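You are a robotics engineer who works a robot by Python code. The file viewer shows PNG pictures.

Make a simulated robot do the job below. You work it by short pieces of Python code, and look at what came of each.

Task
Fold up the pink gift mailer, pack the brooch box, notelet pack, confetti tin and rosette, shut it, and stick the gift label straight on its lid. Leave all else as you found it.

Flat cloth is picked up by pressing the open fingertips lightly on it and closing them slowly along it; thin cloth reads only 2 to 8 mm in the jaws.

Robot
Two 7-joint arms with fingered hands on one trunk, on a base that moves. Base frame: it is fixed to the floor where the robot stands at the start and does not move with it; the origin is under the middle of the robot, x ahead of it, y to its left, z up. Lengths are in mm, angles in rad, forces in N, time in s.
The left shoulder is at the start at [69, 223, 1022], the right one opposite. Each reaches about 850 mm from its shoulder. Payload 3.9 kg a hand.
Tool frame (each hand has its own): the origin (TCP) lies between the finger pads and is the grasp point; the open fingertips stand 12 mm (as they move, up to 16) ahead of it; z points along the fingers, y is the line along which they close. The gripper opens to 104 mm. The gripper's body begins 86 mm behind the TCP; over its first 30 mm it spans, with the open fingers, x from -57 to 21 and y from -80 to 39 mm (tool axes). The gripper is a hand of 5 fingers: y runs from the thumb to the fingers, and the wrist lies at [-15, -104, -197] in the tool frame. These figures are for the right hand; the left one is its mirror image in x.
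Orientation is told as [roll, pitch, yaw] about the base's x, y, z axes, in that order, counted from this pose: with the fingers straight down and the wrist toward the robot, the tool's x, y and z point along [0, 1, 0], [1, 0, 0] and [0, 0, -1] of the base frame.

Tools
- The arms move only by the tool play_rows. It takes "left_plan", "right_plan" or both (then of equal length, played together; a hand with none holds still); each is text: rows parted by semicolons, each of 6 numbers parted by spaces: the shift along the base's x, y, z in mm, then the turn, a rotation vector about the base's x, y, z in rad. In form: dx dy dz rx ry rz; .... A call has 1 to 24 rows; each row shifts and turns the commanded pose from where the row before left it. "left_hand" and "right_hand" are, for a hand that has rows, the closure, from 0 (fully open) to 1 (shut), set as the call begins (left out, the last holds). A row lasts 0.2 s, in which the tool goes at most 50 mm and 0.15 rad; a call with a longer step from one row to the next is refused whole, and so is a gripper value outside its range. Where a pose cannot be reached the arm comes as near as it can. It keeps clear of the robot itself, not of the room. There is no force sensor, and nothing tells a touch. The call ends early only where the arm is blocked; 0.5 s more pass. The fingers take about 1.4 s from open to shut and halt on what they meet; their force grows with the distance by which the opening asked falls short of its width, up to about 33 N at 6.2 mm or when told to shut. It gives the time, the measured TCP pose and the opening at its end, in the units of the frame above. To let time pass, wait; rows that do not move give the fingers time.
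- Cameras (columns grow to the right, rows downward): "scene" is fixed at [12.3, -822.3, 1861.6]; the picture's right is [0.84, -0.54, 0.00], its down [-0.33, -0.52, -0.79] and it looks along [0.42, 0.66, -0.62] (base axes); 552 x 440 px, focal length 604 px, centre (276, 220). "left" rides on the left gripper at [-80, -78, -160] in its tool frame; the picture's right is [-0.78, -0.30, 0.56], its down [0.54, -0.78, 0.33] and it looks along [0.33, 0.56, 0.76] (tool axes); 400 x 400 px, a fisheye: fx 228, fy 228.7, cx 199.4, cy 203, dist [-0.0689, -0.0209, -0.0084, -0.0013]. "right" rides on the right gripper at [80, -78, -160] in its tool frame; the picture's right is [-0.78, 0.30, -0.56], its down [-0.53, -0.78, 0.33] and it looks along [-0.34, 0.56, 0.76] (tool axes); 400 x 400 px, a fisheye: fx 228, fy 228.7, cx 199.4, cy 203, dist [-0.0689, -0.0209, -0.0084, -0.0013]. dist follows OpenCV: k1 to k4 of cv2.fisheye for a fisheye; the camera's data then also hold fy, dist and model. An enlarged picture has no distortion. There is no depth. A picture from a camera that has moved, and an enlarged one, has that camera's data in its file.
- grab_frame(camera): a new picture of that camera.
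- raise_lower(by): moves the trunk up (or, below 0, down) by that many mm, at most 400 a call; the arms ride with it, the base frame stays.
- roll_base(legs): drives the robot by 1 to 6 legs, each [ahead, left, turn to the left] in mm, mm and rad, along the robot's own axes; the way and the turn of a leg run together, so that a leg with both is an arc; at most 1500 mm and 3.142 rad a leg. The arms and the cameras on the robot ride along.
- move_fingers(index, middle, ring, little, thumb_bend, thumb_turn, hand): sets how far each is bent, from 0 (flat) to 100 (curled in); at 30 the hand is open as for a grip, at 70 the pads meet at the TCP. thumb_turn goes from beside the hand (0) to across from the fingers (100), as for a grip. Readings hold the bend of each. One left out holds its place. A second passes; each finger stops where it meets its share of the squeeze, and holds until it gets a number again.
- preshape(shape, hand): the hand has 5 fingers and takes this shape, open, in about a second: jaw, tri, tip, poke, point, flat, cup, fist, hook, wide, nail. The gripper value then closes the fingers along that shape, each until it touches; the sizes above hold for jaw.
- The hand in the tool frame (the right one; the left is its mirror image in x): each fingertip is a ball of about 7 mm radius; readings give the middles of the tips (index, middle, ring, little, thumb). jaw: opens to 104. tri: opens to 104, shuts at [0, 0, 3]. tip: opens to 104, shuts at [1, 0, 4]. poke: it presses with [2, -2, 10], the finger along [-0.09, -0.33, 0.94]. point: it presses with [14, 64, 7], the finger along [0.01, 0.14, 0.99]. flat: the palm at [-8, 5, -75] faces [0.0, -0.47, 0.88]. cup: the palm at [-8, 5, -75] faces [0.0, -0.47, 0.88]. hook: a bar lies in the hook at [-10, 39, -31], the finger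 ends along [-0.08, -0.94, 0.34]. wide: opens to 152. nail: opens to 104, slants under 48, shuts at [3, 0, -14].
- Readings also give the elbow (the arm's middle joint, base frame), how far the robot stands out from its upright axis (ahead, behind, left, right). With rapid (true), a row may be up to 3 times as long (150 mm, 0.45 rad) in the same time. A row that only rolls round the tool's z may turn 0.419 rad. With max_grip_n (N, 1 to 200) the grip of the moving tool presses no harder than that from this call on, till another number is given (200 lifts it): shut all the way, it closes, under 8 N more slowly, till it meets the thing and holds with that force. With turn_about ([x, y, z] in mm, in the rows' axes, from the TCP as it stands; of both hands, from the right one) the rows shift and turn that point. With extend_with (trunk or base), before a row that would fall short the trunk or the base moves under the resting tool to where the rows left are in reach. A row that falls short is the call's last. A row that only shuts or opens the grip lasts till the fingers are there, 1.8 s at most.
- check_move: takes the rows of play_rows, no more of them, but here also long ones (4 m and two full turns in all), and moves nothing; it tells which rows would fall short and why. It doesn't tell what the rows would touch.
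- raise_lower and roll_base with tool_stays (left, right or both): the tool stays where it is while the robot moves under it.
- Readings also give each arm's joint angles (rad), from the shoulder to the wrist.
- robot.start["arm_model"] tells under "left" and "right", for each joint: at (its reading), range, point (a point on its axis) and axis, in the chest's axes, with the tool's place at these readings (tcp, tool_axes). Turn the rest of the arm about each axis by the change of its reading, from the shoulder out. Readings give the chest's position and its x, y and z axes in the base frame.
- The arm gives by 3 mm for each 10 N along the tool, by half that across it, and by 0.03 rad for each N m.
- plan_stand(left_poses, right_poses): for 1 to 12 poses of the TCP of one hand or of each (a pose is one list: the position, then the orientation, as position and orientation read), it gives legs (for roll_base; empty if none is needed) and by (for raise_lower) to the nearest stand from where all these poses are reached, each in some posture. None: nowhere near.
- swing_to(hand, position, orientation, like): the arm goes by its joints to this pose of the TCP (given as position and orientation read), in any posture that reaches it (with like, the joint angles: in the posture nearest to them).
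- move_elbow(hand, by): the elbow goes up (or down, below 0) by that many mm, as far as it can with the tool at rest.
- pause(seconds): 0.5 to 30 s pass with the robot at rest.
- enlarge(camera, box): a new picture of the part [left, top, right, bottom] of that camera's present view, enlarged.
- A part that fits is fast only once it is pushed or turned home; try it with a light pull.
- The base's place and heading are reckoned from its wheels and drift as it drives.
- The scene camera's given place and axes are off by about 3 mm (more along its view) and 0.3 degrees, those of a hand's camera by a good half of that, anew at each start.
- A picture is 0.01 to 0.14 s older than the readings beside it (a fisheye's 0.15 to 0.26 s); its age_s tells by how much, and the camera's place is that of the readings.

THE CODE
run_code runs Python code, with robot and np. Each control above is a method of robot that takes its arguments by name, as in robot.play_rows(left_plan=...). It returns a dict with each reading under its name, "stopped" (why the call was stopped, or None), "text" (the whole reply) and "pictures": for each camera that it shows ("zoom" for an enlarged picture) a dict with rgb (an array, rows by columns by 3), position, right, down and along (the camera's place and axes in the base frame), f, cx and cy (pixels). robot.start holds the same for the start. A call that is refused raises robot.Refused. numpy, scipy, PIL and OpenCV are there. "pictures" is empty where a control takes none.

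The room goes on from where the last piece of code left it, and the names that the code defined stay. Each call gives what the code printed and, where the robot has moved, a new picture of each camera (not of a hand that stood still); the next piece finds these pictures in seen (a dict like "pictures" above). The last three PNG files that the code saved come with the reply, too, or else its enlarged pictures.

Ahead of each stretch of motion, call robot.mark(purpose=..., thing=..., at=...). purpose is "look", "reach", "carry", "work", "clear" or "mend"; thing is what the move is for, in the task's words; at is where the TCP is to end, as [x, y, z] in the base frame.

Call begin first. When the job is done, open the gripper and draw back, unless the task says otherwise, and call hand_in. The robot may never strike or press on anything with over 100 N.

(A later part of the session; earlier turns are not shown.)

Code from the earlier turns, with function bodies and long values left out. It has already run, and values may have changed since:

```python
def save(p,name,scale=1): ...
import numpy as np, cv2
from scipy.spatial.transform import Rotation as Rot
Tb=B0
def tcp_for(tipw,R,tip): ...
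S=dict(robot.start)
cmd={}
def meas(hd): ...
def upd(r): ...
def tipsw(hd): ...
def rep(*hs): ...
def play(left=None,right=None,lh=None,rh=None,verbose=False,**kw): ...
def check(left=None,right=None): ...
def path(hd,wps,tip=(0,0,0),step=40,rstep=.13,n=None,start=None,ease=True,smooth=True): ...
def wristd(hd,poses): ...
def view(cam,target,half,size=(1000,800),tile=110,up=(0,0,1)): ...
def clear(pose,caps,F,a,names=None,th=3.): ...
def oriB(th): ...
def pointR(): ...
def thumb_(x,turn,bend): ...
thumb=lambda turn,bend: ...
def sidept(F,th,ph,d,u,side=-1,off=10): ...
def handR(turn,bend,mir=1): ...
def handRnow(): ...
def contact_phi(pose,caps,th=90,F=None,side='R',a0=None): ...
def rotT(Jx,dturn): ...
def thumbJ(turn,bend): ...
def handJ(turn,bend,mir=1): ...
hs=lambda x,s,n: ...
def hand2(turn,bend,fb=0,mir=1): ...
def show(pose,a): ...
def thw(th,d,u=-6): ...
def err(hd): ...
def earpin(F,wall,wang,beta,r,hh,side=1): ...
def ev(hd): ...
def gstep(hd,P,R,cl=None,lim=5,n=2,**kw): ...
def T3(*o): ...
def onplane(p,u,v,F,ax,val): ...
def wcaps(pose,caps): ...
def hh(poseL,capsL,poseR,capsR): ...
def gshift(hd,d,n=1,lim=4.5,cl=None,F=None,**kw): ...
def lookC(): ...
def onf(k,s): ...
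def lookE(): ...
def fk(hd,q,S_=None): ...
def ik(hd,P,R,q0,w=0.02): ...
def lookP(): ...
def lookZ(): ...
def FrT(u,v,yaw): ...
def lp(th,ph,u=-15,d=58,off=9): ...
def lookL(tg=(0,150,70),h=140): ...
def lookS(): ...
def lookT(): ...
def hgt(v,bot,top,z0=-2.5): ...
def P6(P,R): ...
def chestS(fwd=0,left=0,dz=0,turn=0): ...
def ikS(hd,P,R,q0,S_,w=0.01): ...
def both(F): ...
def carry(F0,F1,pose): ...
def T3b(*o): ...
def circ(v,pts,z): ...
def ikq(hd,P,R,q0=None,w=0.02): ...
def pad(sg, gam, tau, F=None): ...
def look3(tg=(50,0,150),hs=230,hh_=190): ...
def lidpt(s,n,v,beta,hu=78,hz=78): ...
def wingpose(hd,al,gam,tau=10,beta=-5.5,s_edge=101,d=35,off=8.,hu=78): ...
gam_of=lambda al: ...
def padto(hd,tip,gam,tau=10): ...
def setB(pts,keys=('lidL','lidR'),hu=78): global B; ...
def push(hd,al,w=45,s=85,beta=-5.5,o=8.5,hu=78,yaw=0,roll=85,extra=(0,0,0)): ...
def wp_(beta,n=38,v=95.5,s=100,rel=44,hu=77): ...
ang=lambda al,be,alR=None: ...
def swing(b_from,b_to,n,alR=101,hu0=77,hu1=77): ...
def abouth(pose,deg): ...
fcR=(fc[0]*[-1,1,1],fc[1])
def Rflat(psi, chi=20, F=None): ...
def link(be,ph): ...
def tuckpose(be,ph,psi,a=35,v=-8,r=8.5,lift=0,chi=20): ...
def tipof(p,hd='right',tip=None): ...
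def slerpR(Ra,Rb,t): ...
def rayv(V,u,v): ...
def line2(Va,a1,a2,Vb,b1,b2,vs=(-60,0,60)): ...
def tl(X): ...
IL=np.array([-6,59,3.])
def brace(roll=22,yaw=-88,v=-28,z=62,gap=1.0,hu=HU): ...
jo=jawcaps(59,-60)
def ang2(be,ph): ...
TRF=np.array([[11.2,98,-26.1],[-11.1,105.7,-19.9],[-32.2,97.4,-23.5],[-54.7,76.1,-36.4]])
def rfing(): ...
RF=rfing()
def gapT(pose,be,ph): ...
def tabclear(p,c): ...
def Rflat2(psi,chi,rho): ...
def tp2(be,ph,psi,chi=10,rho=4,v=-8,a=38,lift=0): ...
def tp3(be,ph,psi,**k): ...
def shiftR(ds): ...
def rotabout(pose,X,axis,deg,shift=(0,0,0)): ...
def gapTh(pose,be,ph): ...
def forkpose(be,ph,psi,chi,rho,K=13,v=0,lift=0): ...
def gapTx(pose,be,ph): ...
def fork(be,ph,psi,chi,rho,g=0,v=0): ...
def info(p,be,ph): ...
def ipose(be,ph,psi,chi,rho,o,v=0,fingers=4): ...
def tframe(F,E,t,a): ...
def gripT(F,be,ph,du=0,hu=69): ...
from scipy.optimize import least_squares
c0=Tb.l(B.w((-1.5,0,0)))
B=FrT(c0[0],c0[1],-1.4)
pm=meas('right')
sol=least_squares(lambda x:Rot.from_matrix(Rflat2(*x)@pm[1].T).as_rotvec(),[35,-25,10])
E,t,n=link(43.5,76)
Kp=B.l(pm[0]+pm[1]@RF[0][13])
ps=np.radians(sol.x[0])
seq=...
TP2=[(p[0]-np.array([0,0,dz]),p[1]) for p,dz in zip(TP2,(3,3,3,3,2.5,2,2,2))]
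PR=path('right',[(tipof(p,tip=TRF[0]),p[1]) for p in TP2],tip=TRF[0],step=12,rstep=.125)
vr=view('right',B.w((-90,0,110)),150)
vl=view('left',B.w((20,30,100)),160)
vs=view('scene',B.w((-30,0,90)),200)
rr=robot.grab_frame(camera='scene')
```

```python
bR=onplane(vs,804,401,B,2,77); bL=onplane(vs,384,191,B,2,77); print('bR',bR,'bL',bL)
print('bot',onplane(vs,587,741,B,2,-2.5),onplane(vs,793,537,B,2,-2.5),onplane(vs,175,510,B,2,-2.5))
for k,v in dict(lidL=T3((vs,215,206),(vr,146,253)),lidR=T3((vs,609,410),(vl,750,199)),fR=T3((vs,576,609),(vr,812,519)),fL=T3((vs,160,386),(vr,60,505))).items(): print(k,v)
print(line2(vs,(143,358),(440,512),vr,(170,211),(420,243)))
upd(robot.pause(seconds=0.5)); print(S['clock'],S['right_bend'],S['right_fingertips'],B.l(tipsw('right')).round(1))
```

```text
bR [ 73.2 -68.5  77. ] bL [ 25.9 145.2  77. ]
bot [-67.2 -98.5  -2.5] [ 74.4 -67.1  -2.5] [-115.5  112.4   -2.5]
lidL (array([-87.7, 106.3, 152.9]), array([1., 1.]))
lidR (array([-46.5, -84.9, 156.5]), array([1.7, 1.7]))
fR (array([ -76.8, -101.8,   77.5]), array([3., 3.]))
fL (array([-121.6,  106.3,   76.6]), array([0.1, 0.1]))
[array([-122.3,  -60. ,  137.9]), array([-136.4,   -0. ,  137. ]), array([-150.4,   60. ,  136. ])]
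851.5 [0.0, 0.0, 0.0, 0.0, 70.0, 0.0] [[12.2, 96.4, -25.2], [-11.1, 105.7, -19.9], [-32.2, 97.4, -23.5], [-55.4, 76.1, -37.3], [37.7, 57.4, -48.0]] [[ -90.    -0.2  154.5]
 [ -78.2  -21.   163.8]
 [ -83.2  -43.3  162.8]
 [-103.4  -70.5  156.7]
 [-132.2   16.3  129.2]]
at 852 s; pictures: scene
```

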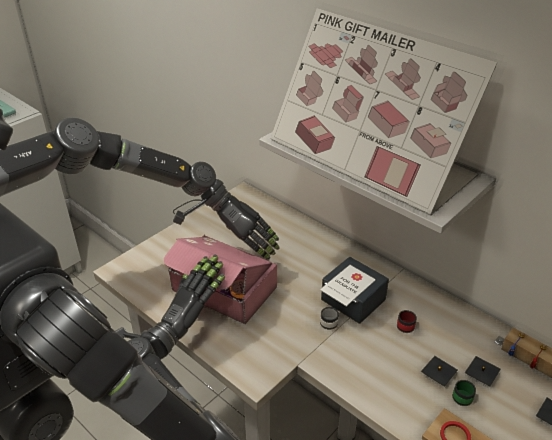

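```python
r=upd(robot.move_fingers(hand='right',thumb_bend=60,thumb_turn=22)); print(S['clock'],S['right_bend'],S['right_fingertips'][4])
if S['right_bend'][5]<12:
    r=upd(robot.pause(seconds=0.8)); print(S['clock'],S['right_bend'],S['right_fingertips'][4])
print(B.l(tipsw('right')).round(1))
pp=robot.enlarge(camera='scene',box=[150,215,300,335])['pictures']['zoom']; save(pp['rgb'],'a.png')
```

```text
854.9 [0.0, 0.0, 0.0, 0.0, 78.0, 0.0] [42.5, 53.2, -49.2]
856.0 [0.0, 0.0, 0.0, 0.0, 78.0, 0.0] [42.5, 53.2, -49.2]
[[ -89.9   -0.7  155.9]
 [ -78.3  -21.3  163.7]
 [ -83.4  -43.7  162.7]
 [-103.6  -70.8  156.6]
 [-135.9   19.9  125.4]]
at 857 s; pictures: scene, right, a.png
```

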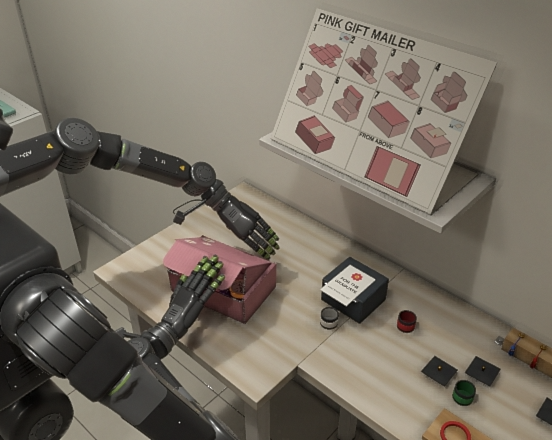

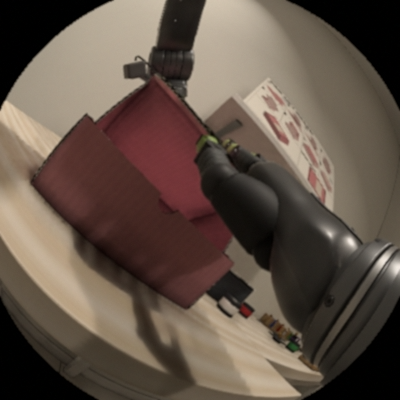

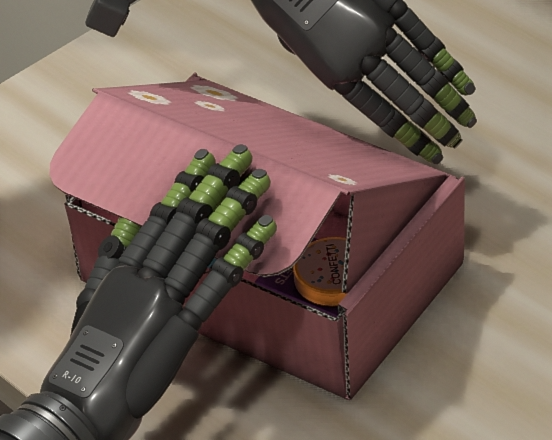

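```python
r=upd(robot.move_fingers(hand='right',thumb_bend=42,thumb_turn=16)); print(S['clock'],S['right_bend'],S['right_fingertips'][4])
print(B.l(tipsw('right')).round(1))
vr=view('right',B.w((-90,20,110)),150); save(vr['rgb'],'a.png')
vl=view('left',B.w((20,30,100)),160); save(vl['rgb'],'b.png')
vs=view('scene',B.w((-30,20,90)),200); save(vs['rgb'],'c.png')
```

```text
860.2 [0.0, 0.0, 0.0, 0.0, 80.0, 18.0] [83.2, 24.7, -55.7]
[[ -88.7   -0.   154.2]
 [ -78.2  -21.   163.6]
 [ -83.2  -43.4  162.5]
 [-103.4  -70.6  156.4]
 [-160.6   53.7   97.5]]
at 886 s; pictures: scene, right, a.png, b.png, c.png
```

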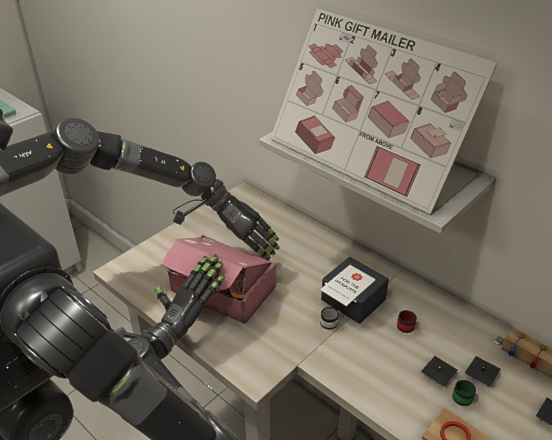

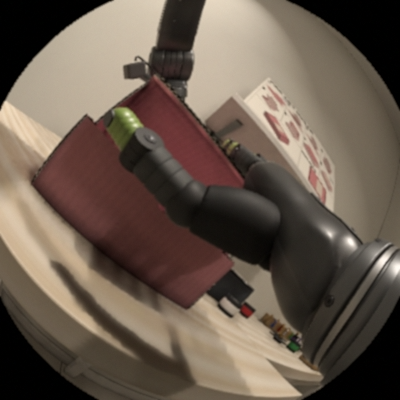

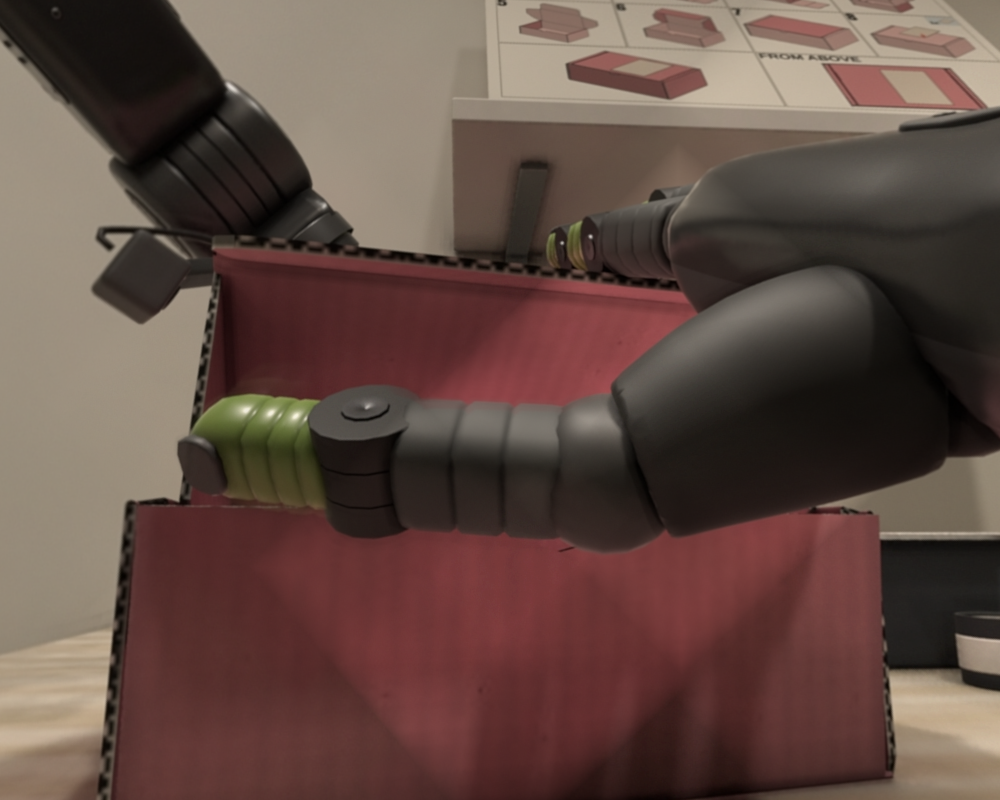

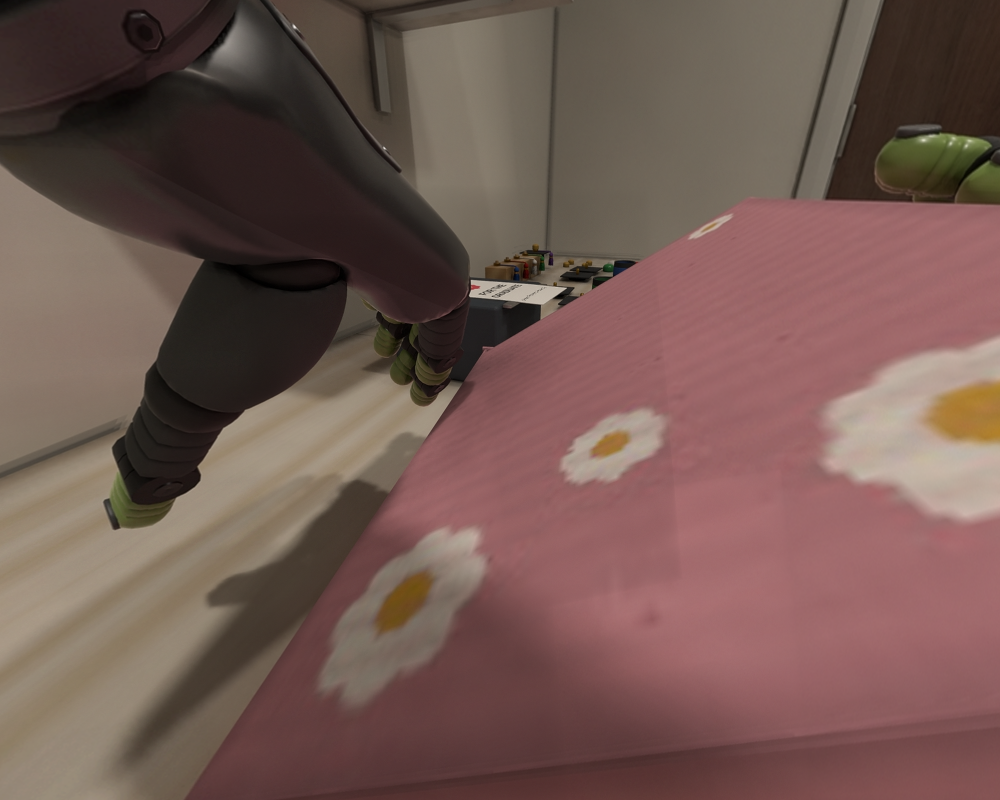

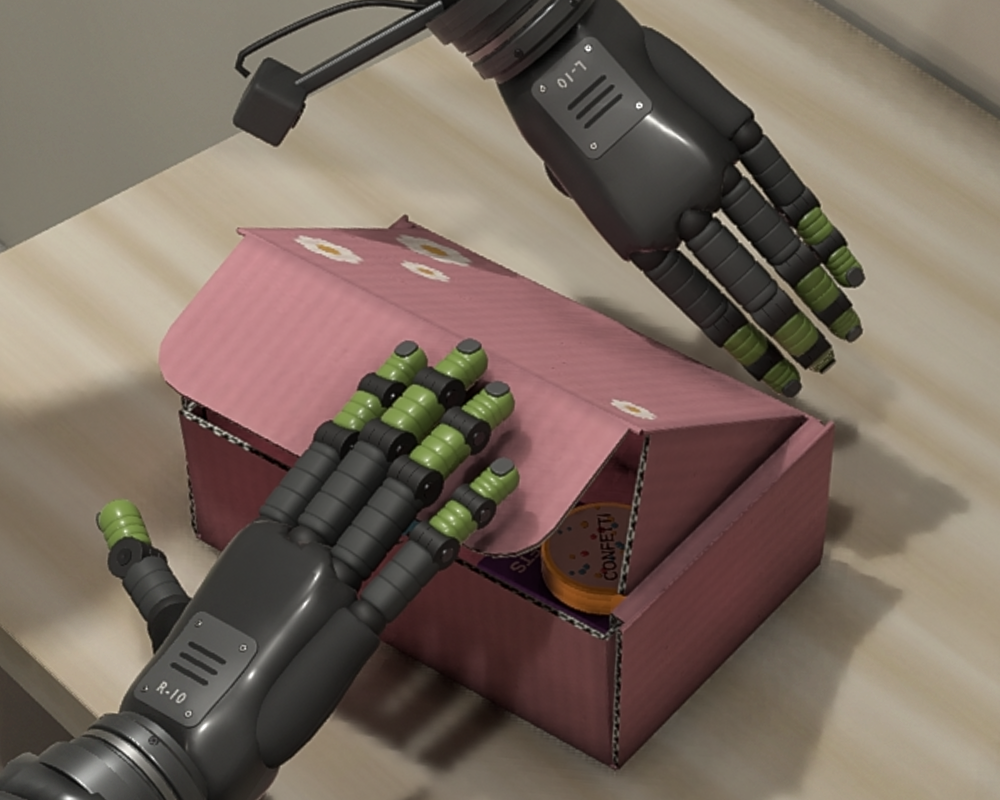

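```python
upd(robot.pause(seconds=0.5)); print(S['clock'],S['right_bend'],S['right_fingertips'])
bR=onplane(vs,833,424,B,2,77); bL=onplane(vs,406,215,B,2,77); print('bR',bR,'bL',bL)
pts=dict(lidL=T3((vs,238,229),(vr,213,250)),lidR=T3((vs,641,433),(vl,745,199)),fR=T3((vs,608,636),(vr,879,515)),fL=T3((vs,181,411),(vr,143,506)))
for k,v in pts.items(): print(k,v)
ang_=np.mean([np.degrees(np.arctan2(-(a-b)[0],(a-b)[1])) for a,b in ((bL,bR),(pts['lidL'][0],pts['lidR'][0]),(pts['fL'][0],pts['fR'][0]))]); print(ang_)
ux=np.array([np.cos(np.radians(ang_)),np.sin(np.radians(ang_)),0]); cF=(pts['fL'][0]+pts['fR'][0])/2; cB=(bL+bR)/2
cen=((cF+82*ux)+(cB-72*ux))/2; c0=Tb.l(B.w((cen[0],cen[1],0))); Bo=B; B=FrT(c0[0],c0[1],-1.4+ang_); print(c0,-1.4+ang_)
for k,v in dict(pts,bR=(bR,),bL=(bL,)).items(): print(k,B.l(Bo.w(v[0])).round(1))
print(line2(vs,(172,388),(470,546),vr,(235,240),(540,267)))
print(B.l(tipsw('right')).round(1),B.l(tipsw('left')).round(1))
pm=meas('right'); sol=least_squares(lambda x:Rot.from_matrix(Rflat2(*x)@pm[1].T).as_rotvec(),[35,0,5]); print(sol.x.round(1))
```

```text
888.0 [0.0, 0.0, 0.0, 0.0, 35.0, 13.0] [[12.3, 98.5, -25.4], [-11.1, 105.7, -19.9], [-32.2, 97.4, -23.5], [-55.4, 76.1, -37.3], [99.5, 3.2, -68.9]]
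bR [ 73.9 -64.7  77. ] bL [ 22.3 148.   77. ]
lidL (array([-92.2, 107.4, 155.4]), array([0.3, 0.3]))
lidR (array([-44.7, -82.8, 156.4]), array([2., 2.]))
fR (array([-74.7, -99.8,  77.6]), array([1.5, 1.5]))
fL (array([-124.9,  107.1,   76.8]), array([0.3, 0.3]))
13.765467782434692
[36.1 11.8  1. ] 12.365467782434692
lidL [-49.3  98.1 155.4]
lidR [-48.4 -97.9 156.4]
fR [ -81.6 -107.3   77.6]
fL [-81.1 105.6  76.8]
bR [  71.1 -108.6   77. ]
bL [ 71.6 110.3  77. ]
[array([-118.3,  -60. ,  134. ]), array([-117.8,   -0. ,  133.1]), array([-117.2,   60. ,  132.2])]
[[ -71.8   -6.7  156.2]
 [ -66.2  -30.   163.7]
 [ -76.4  -50.5  162.6]
 [-102.4  -72.2  156.5]
 [-149.3   78.9   83.8]] [[ 91.7 -71.3  63.6]
 [105.2 -78.4  71.7]
 [116.  -83.9  83.9]
 [117.9 -82.5 107.8]
 [148.8  32.6  68.3]]
[28.8 -1.1 12.9]
at 888 s; pictures: scene
```

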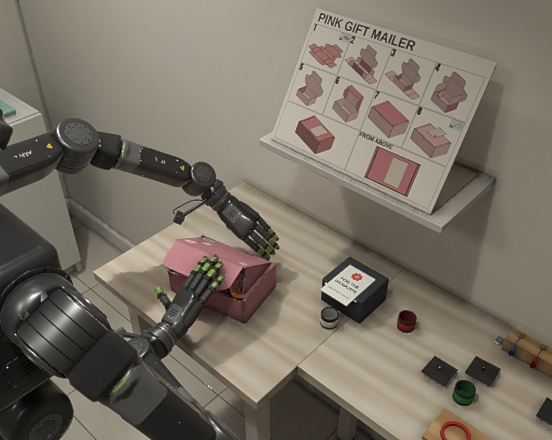

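```python
TH=np.array([99.5,3.2,-68.9]); THc=(np.array([TH*(1-t)+np.array([30,-25,-92.])*t for t in np.linspace(0,1,12)]),np.linspace(8,15,12))
rest=(np.vstack([THc[0],fcR[0][42:70]]),np.r_[THc[1],fcR[1][42:70]])
pB=brace(34,-95,-12,gap=-3.5); pBm=(pB[0]+B.R@np.array([5,0,0.]),pB[1])
PLl=path('left',[pBm,pB],step=22)
for p in PLl: print(B.l(p[0]+p[1]@IL).round(0),wristd('left',[p]),clear(p,(jo[0][-7:],jo[1][-7:]),B,ang2(56,52),names=('lid','wL')),clear(p,(jo[0][-7:],jo[1][-7:]),B,ang2(42,45),names=('lid','wL')),clear(p,(jo[0][:-7],jo[1][:-7]),B,ang2(42,45),names=('lid','back')))
def face(be,ph,psi,d,chi=8,rho=4,v=-4,lift=0):
    # middle fingertip over the flap at d from the crease, hand lowered till the first finger touches
    E,t,n=link(be,ph); R=Rflat2(psi,chi,rho); X=E+d*t+25*n; X[1]=v; P=tcp_for(B.w(X),R,TRF[1])
    for _ in range(8): P=P-B.R@n*(gapTx((P,R),be,ph)[0].min()+1.5)
    return P+B.R@n*lift,R
for k in [(44,44,25,44),(50,47,26,44),(55,55,28,44),(56,65,28,43),(56,75,28,42),(56,85,27,41),(57,95,25,40),(59,102,22,39),(63,103,19,38),(68,101,16,37),(70,100,14,37)]:
    p=face(*k); E,t,n=link(*k[:2]); d,s=gapTx(p,*k[:2])
    print(k,'tip',B.l(p[0]+p[1]@TRF[1]).round(0),'T',(E+72*t).round(0)[[0,2]],[(round(float(d[i].min()),1),int(d[i].argmin())) for i in range(4)],'tab',tabclear(p,rest),clear(p,RF,B,ang2(*k[:2]),names=('front',))['front'],clear(p,rest,B,ang2(*k[:2]),names=('front',))['front'],wristd('right',[p]))
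```

```text
[ 98. -59.  63.] [585] {'lid': (20, 0), 'wL': (20, 0), 'table': 136} {'lid': (6, 0), 'wL': (6, 0), 'table': 136} {'back': (6, 2), 'lid': (6, 3), 'table': 59}
[102. -37.  62.] [566] {'lid': (24, 0), 'wL': (24, 0), 'table': 135} {'lid': (17, 0), 'wL': (17, 0), 'table': 135} {'back': (8, 3), 'lid': (8, 3), 'table': 58}
[ 99. -23.  62.] [545] {'lid': (22, 0), 'wL': (22, 0), 'table': 135} {'lid': (22, 0), 'wL': (20, 0), 'table': 135} {'back': (6, 2), 'lid': (6, 3), 'table': 58}
[ 93. -14.  62.] [523] {'lid': (16, 0), 'wL': (16, 0), 'table': 135} {'lid': (27, 0), 'wL': (17, 0), 'table': 135} {'back': (1, 2), 'lid': (1, 3), 'table': 58}
[ 86. -12.  62.] [513] {'lid': (15, 0), 'wL': (17, 0), 'table': 135} {'lid': (31, 0), 'wL': (19, 0), 'table': 135} {'back': (-4, 2), 'lid': (-5, 2), 'table': 58}
(44, 44, 25, 44) tip [-71.  -4. 195.] T [-100.  180.] [(0.7, 5), (3.6, 9), (2.8, 8), (-1.5, 1)] tab 117 (101, 9) (98, 1) [363]
(50, 47, 26, 44) tip [-83.  -4. 173.] T [-109.  158.] [(-0.1, 0), (3.7, 0), (2.5, 0), (-1.5, 0)] tab 100 (82, 0) (93, 1) [379]
(55, 55, 28, 44) tip [-89.  -4. 149.] T [-113.  133.] [(-1.5, 0), (-0.1, 0), (-0.1, 0), (0.0, 0)] tab 74 (60, 0) (87, 1) [405]
(56, 65, 28, 43) tip [-87.  -4. 139.] T [-108.  118.] [(-0.4, 0), (-1.5, 0), (-0.4, 0), (3.9, 0)] tab 63 (49, 0) (82, 1) [416]
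(56, 75, 28, 42) tip [-82.  -4. 133.] T [-101.  108.] [(1.8, 0), (-1.5, 0), (0.7, 0), (8.6, 0)] tab 56 (42, 0) (77, 1) [423]
(56, 85, 27, 41) tip [-77.  -4. 127.] T [-92. 100.] [(4.0, 0), (-1.5, 0), (1.7, 0), (13.3, 0)] tab 52 (36, 0) (72, 1) [425]
(57, 95, 25, 40) tip [-72.  -4. 121.] T [-82.  90.] [(6.5, 0), (-1.5, 0), (2.8, 0), (18.2, 0)] tab 50 (30, 0) (68, 1) [424]
(59, 102, 22, 39) tip [-69.  -4. 114.] T [-74.  81.] [(8.4, 0), (-1.5, 0), (3.6, 0), (21.9, 0)] tab 50 (23, 0) (67, 1) [418]
(63, 103, 19, 38) tip [-70.  -4. 105.] T [-73.  71.] [(9.4, 0), (-1.5, 0), (4.0, 0), (23.7, 0)] tab 50 (15, 0) (70, 1) [412]
(68, 101, 16, 37) tip [-73.  -4.  95.] T [-74.  59.] [(10.0, 0), (-1.5, 0), (4.2, 0), (24.8, 0)] tab 48 (6, 0) (75, 1) [407]
(70, 100, 14, 37) tip [-75.  -4.  90.] T [-75.  54.] [(10.3, 0), (-1.5, 0), (4.3, 0), (25.2, 0)] tab 48 (3, 6) (77, 1) [403]
at 888 s; pictures: none, as the robot has not moved
```

```python
R0_=cmd['right'][1]; pa=face(46,45,26,44); pb=face(50,47,26,44); pc=face(55,55,28,44); pd=face(56,68,28,43)
tp=lambda p:tipof(p,tip=TRF[1])
wps=[(B.w((-58,-26,182)),slerpR(R0_,pa[1],.3)),(B.w((-66,-14,192)),slerpR(R0_,pa[1],.8)),(tp(pa)+[0,0,2],pa[1]),(tp(pb),pb[1]),(tp(pc),pc[1]),(tp(pd),pd[1])]
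PR=[cmd['right']]*2+path('right',wps,tip=TRF[1],step=13,rstep=.1)
print([B.l(tp(p)).round(0).tolist() for p in PR])
robot.mark(purpose='work',thing='tuck flap of the pink gift mailer',at=PR[-1][0].round().tolist())
if 'every row' in check(right=PR,left=PLl)['text']:
    r=play(right=PR,left=PLl)
    print(S['clock'],S['right_bend'])
    rep('left','right'); print(B.l(tipsw('right')).round(1),B.l(tipsw('left')).round(1))
    vr=view('right',B.w((-80,0,110)),140); save(vr['rgb'],'a.png')
    vl=view('left',B.w((-30,60,120)),110); save(vl['rgb'],'b.png')
    vs=view('scene',B.w((-10,0,90)),200); save(vs['rgb'],'c.png')
```

```text
[[-67.0, -29.0, 163.0], [-67.0, -29.0, 163.0], [-62.0, -29.0, 169.0], [-59.0, -27.0, 180.0], [-61.0, -21.0, 189.0], [-68.0, -11.0, 192.0], [-76.0, -4.0, 189.0], [-81.0, -4.0, 178.0], [-85.0, -4.0, 166.0], [-89.0, -4.0, 154.0], [-88.0, -4.0, 142.0], [-86.0, -4.0, 137.0]]
every row is in reach
left fingertips at the last pose, as now bent (base frame): [[566.0, 195.0, 845.0], [580.0, 200.0, 853.0], [592.0, 205.0, 865.0], [592.0, 207.0, 890.0], [525.0, 306.0, 850.0]]
right fingertips at the last pose, as now bent (base frame): [[393.0, 134.0, 914.0], [413.0, 120.0, 920.0], [417.0, 98.0, 917.0], [411.0, 65.0, 911.0], [275.0, 153.0, 850.0]]
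892.4 [0.0, 0.0, 0.0, 0.0, 38.0, 12.0]
left TCP(T) [117.1  77.8  70. ] err [-1.4  0.4  1.2] rot mrad [-3.5  4.   0.1] gap 95.0 q [1.68, 0.36, -2.39, 1.39, -0.13, -0.06, 1.2] elbow [-153.9  331.5  443.7]
    tips(T) [[121.1, 26.2, 63.2], [135.9, 21.2, 73.0], [147.9, 22.7, 85.1], [148.8, 25.0, 109.0], [110.1, 137.5, 69.0]] bend [35.0, 30.0, 30.0, 30.0, 34.0, 97.0]
right TCP(T) [-86.5 -27.1  40.5] err [ 1.4 -2.1  1.9] rot mrad [ 0.6 -2.9  1.6] gap 137.9 q [0.4, 0.59, -1.51, 1.83, 1.81, 1.11, -1.36] elbow [-356.7 -383.5  170.3]
    tips(T) [[-62.2, 6.3, 135.2], [-45.6, -11.7, 140.9], [-46.5, -34.5, 138.3], [-61.4, -65.6, 130.7], [-185.4, 53.6, 57.8]] bend [0.0, 0.0, 0.0, 0.0, 38.0, 12.0]
[[ -97.3   15.6  134.2]
 [ -84.9   -5.5  139.9]
 [ -90.6  -27.6  137.3]
 [-111.8  -54.7  129.7]
 [-207.5   88.2   56.8]] [[ 86.1  -4.1  62.2]
 [ 99.4 -12.2  72. ]
 [111.5 -13.3  84.1]
 [112.9 -11.2 108. ]
 [ 99.1 107.   68. ]]
at 906 s; pictures: scene, right, left, a.png, b.png, c.png
```

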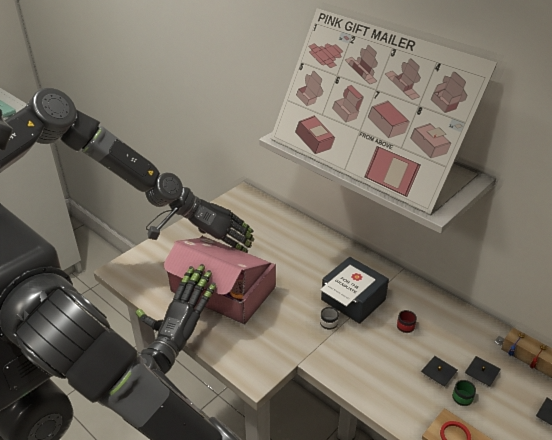

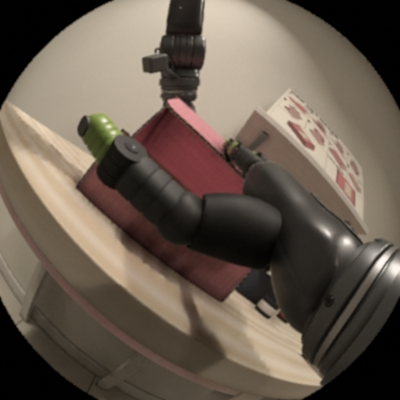

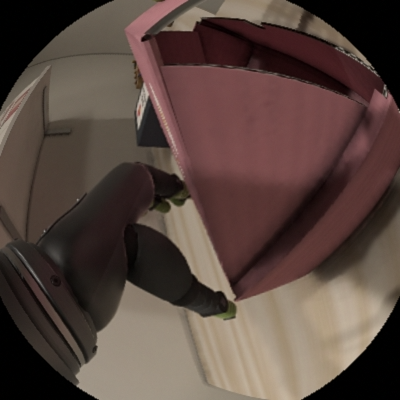

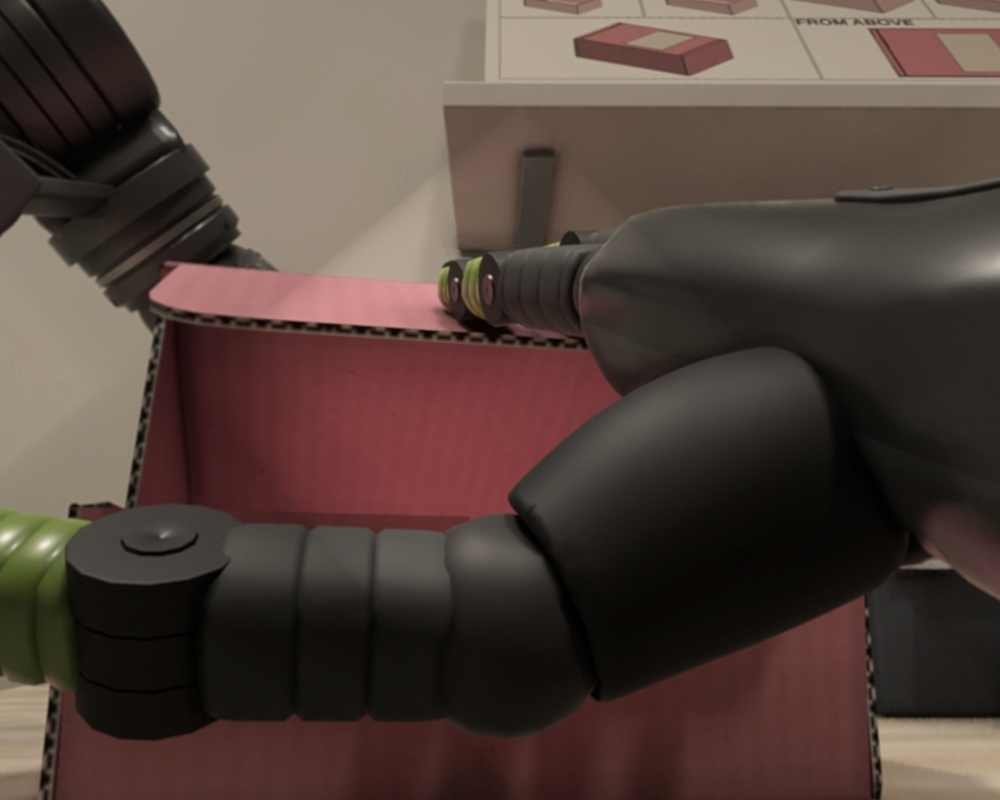

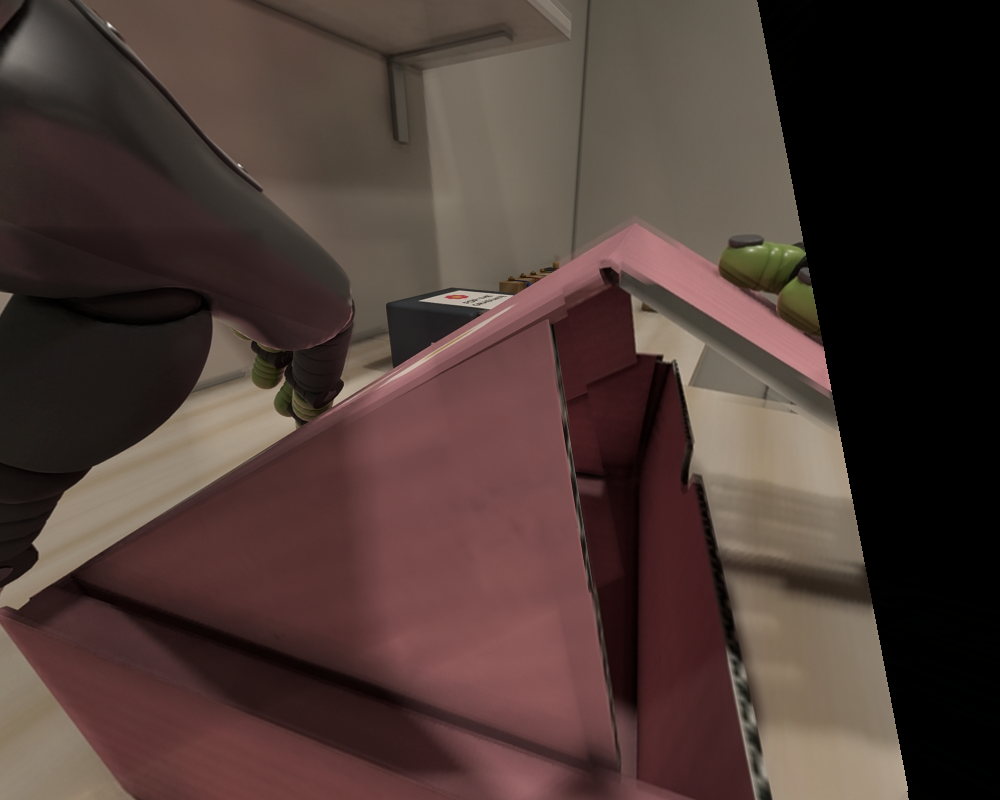

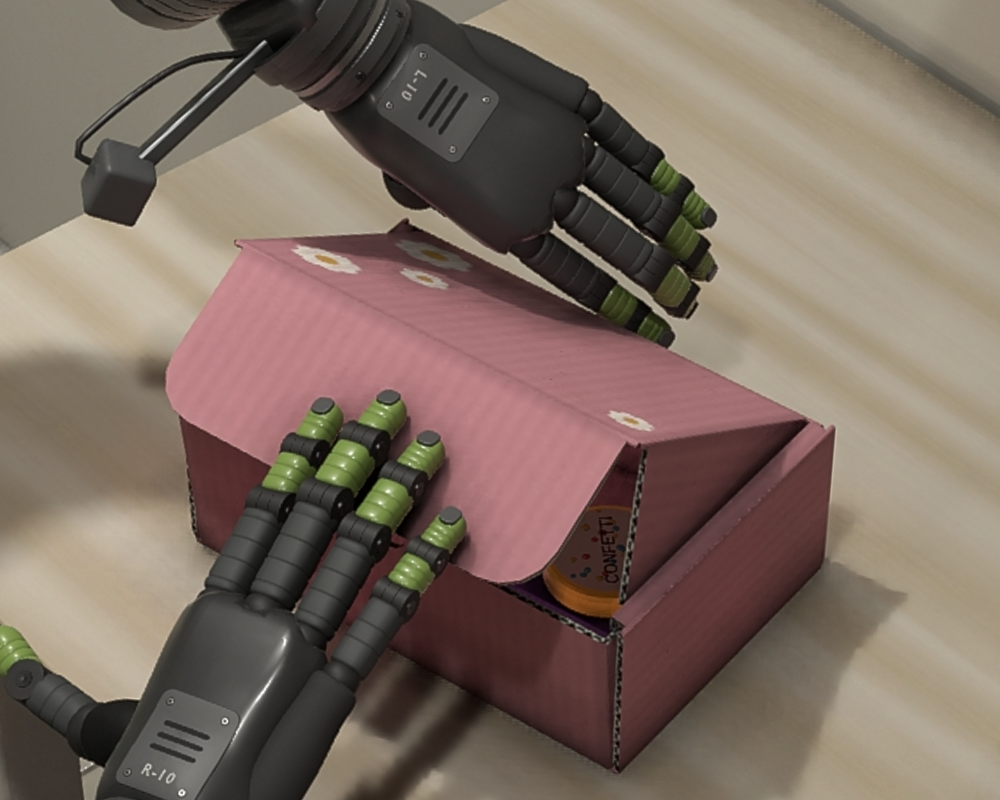

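```python
bR=onplane(vs,834,428,B,2,77); bL=onplane(vs,406,219,B,2,77); print('bR',bR,'bL',bL)
pts=dict(lidL=T3((vs,236,240),(vr,165,262),(vl,605,270)),lidR=T3((vs,638,446),(vl,637,224)),fR=T3((vs,608,642),(vl,676,362)))
for k,v in pts.items(): print(k,v)
print(line2(vs,(183,418),(470,574),vr,(200,319),(560,342)))
upd(robot.pause(seconds=0.5)) if False else None
print(S['right_fingertips'])
```

```text
bR [  69.1 -108.5   77. ] bL [ 69.  110.4  77. ]
lidL (array([-52.5,  96.6, 153.1]), array([1.2, 0.9, 0.8]))
lidR (array([-53.4, -96.7, 151. ]), array([0.4, 0.4]))
fR (array([ -84.2, -106.6,   78.1]), array([0.8, 0.8]))
[array([-116.6,  -60. ,  116.9]), array([-116.2,   -0. ,  116.9]), array([-115.9,   60. ,  116.8])]
[[12.2, 98.8, -27.4], [-10.5, 107.0, -20.5], [-31.5, 98.3, -23.9], [-55.4, 76.1, -37.3], [103.8, -14.1, -74.9]]
at 906 s; pictures: none, as the robot has not moved
```

```python
HU=70.
TP=[face(57,66,28,33.5),face(56,76,27.5,33),face(55,87,27,32),face(55,95,26,31),face(56,100,25,30.5)]
print([B.l(tp(p)).round(0).tolist() for p in [cmd['right']]+TP])
r=play(right=TP)
print(S['clock'],S['right_bend'])
rep('left','right'); print(B.l(tipsw('right')).round(1),B.l(tipsw('left')).round(1))
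vr=view('right',B.w((-70,0,110)),140); save(vr['rgb'],'a.png')
vl=view('left',B.w((-45,70,110)),80); save(vl['rgb'],'b.png')
vs=view('scene',B.w((-10,0,90)),200); save(vs['rgb'],'c.png')
```

```text
[[-86.0, -4.0, 137.0], [-78.0, -4.0, 140.0], [-74.0, -4.0, 138.0], [-69.0, -4.0, 136.0], [-65.0, -4.0, 134.0], [-64.0, -4.0, 130.0]]
907.5 [0.0, 0.0, 0.0, 0.0, 38.0, 12.0]
left TCP(T) [119.   78.5  70.1] err [0.5 1.  1.3] rot mrad [-1.9 -0.8  6.1] gap 97.8 q [1.68, 0.36, -2.39, 1.38, -0.13, -0.06, 1.2] elbow [-153.9  331.5  443.7]
    tips(T) [[124.0, 21.6, 65.3], [138.1, 21.9, 73.1], [150.1, 23.5, 85.3], [150.9, 25.7, 109.2], [111.6, 138.1, 69.1]] bend [31.0, 30.0, 30.0, 30.0, 34.0, 97.0]
right TCP(T) [-72.5 -22.4  37.1] err [-1.2 -1.   2.5] rot mrad [  4.2 -20.7  -3.3] gap 137.8 q [0.42, 0.57, -1.49, 1.81, 1.88, 1.07, -1.39] elbow [-346.8 -378.6  166.9]
    tips(T) [[-43.4, 11.3, 129.0], [-29.8, -6.8, 139.5], [-29.0, -30.1, 134.7], [-44.5, -60.4, 126.7], [-170.4, 58.9, 57.1]] bend [0.0, 0.0, 0.0, 0.0, 38.0, 12.0]
[[ -77.8   16.5  128. ]
 [ -68.4   -4.1  138.5]
 [ -72.6  -27.   133.7]
 [ -94.3  -53.2  125.7]
 [-191.6   90.2   56.1]] [[ 87.9  -9.2  64.3]
 [101.8 -12.   72.1]
 [113.8 -13.   84.3]
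 [115.  -11.  108.2]
 [100.8 107.2  68.1]]
at 908 s; pictures: scene, right, a.png, b.png, c.png
```

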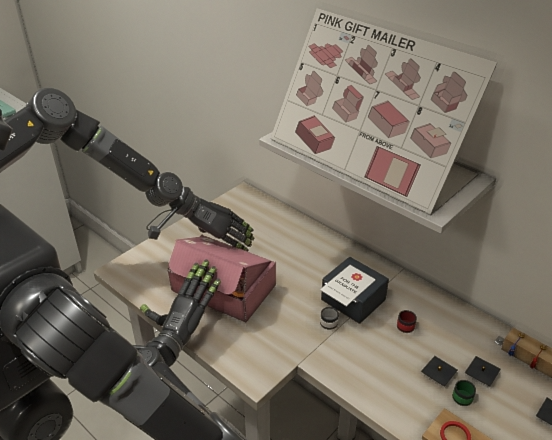

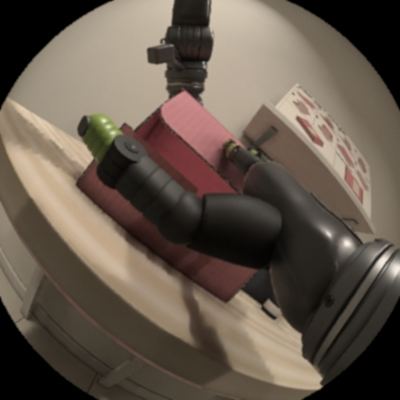

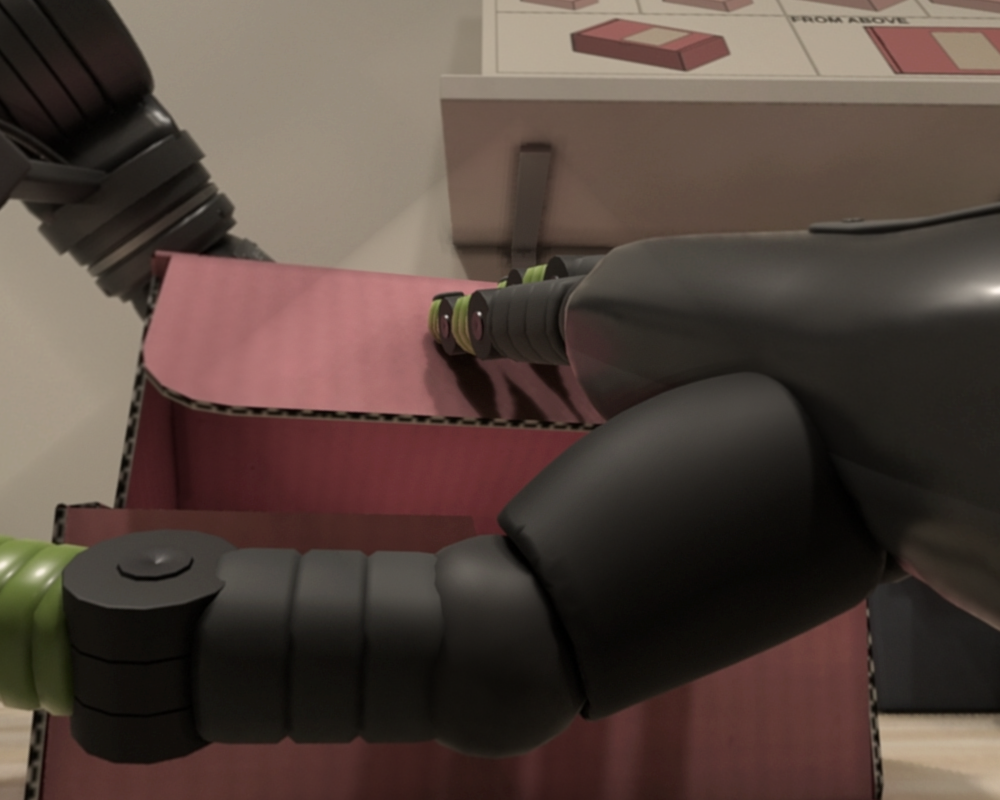

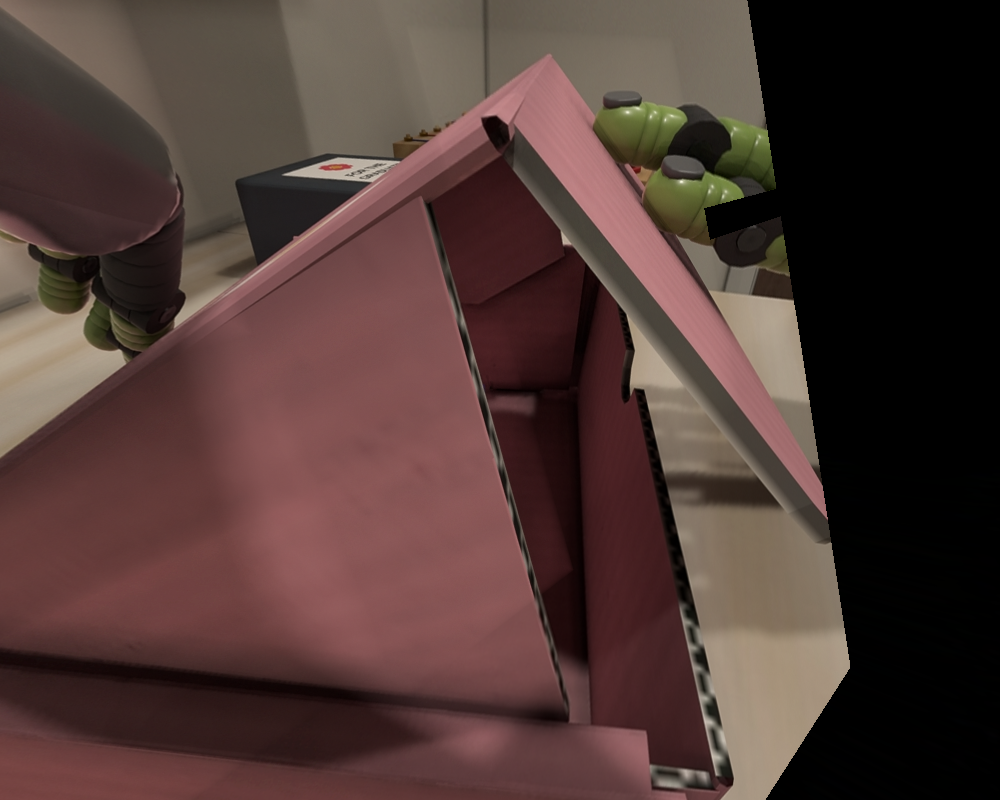

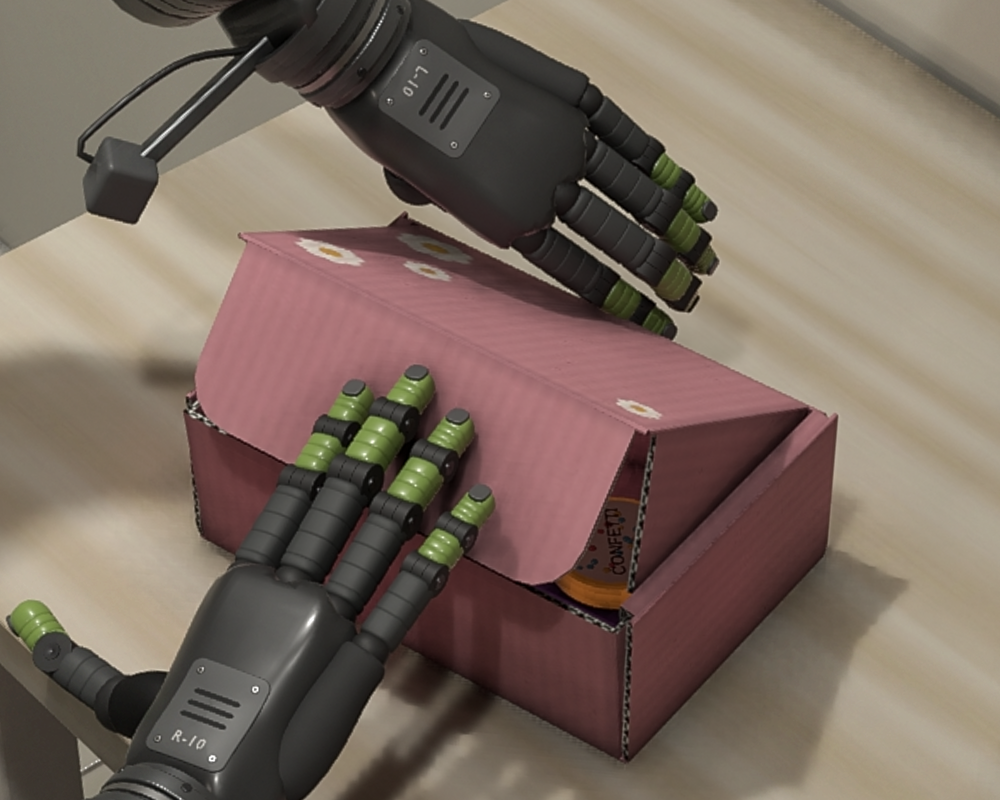

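```python
bR=onplane(vs,837,416,B,2,77); bL=onplane(vs,406,212,B,2,77); print('bR',bR,'bL',bL)
pts=dict(lidL=T3((vs,240,234),(vr,153,252),(vl,487,119)),lidR=T3((vs,648,433),(vl,549,55)),fL=T3((vs,186,411),(vr,70,508),(vl,722,783)),tuckLcorner=T3((vr,141,368),(vl,800,508)))
for k,v in pts.items(): print(k,v)
print('fR',onplane(vs,615,631,B,2,77))
print(line2(vs,(212,422),(500,577),vr,(200,409),(560,426)))
print([onplane(vl,*p,B,1,93).round(1) for p in ((513,128),(812,505))])
print(S['right_fingertips'])
```

```text
bR [  75.8 -105.5   77. ] bL [ 72.7 113.3  77. ]
lidL (array([-48.3,  98.4, 152.9]), array([1.1, 0.8, 0.9]))
lidR (array([-45.3, -96.1, 152.7]), array([0.8, 0.8]))
fL (array([-79.2, 106.2,  76.3]), array([0.6, 1.2, 0.9]))
tuckLcorner (array([-83.2,  91.4, 110.9]), array([0.8, 0.8]))
fR [ -76.  -104.7   77. ]
[array([-96.2, -60. ,  98.2]), array([-96.2,  -0. ,  98.3]), array([-96.2,  60. ,  98.4])]
[array([-48.6,  93. , 151.7]), array([-83. ,  93. , 114.2])]
[[11.7, 98.2, -25.3], [-10.8, 108.9, -23.9], [-32.4, 99.1, -24.5], [-55.4, 76.1, -37.3], [103.8, -14.1, -74.9]]
at 908 s; pictures: none, as the robot has not moved
```

```python
p0=cmd['right']; X=B.l(tipsw('right')[1])
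TP=[rotabout(p0,X,B.R[:,1],-a_,(du,0,dz)) for a_,du,dz in ((2,3.5,-1),(4,7.5,-2.5),(5,10,-3.5))]
print([tabclear(p,rest) for p in TP])
r=play(right=TP)
def tuckstate():
    global vr,vl,vs
    print(S['clock'],S['right_bend'],'errR',ev('right').round(1),'errL',ev('left').round(1)); print(B.l(tipsw('right')).round(1)[:3].tolist(),B.l(tipsw('left')).round(1)[0],S['right_fingertips'][1])
    vr=view('right',B.w((-70,0,110)),140); save(vr['rgb'],'a.png')
    vl=view('left',B.w((-45,70,110)),80); save(vl['rgb'],'b.png')
    vs=view('scene',B.w((-10,0,90)),200); save(vs['rgb'],'c.png')
tuckstate()
```

```text
[48, 38, 32]
908.9 [0.0, 0.0, 0.0, 0.0, 38.0, 12.0] errR [-2.4  1.   1.8] errL [2.1 3.6 1.9]
[[-67.6, 18.8, 123.2], [-59.8, -1.8, 137.3], [-63.8, -25.8, 130.1]] [89.8 -8.4 64.4] [-11.2, 110.9, -26.0]
at 909 s; pictures: scene, right, a.png, b.png, c.png
```

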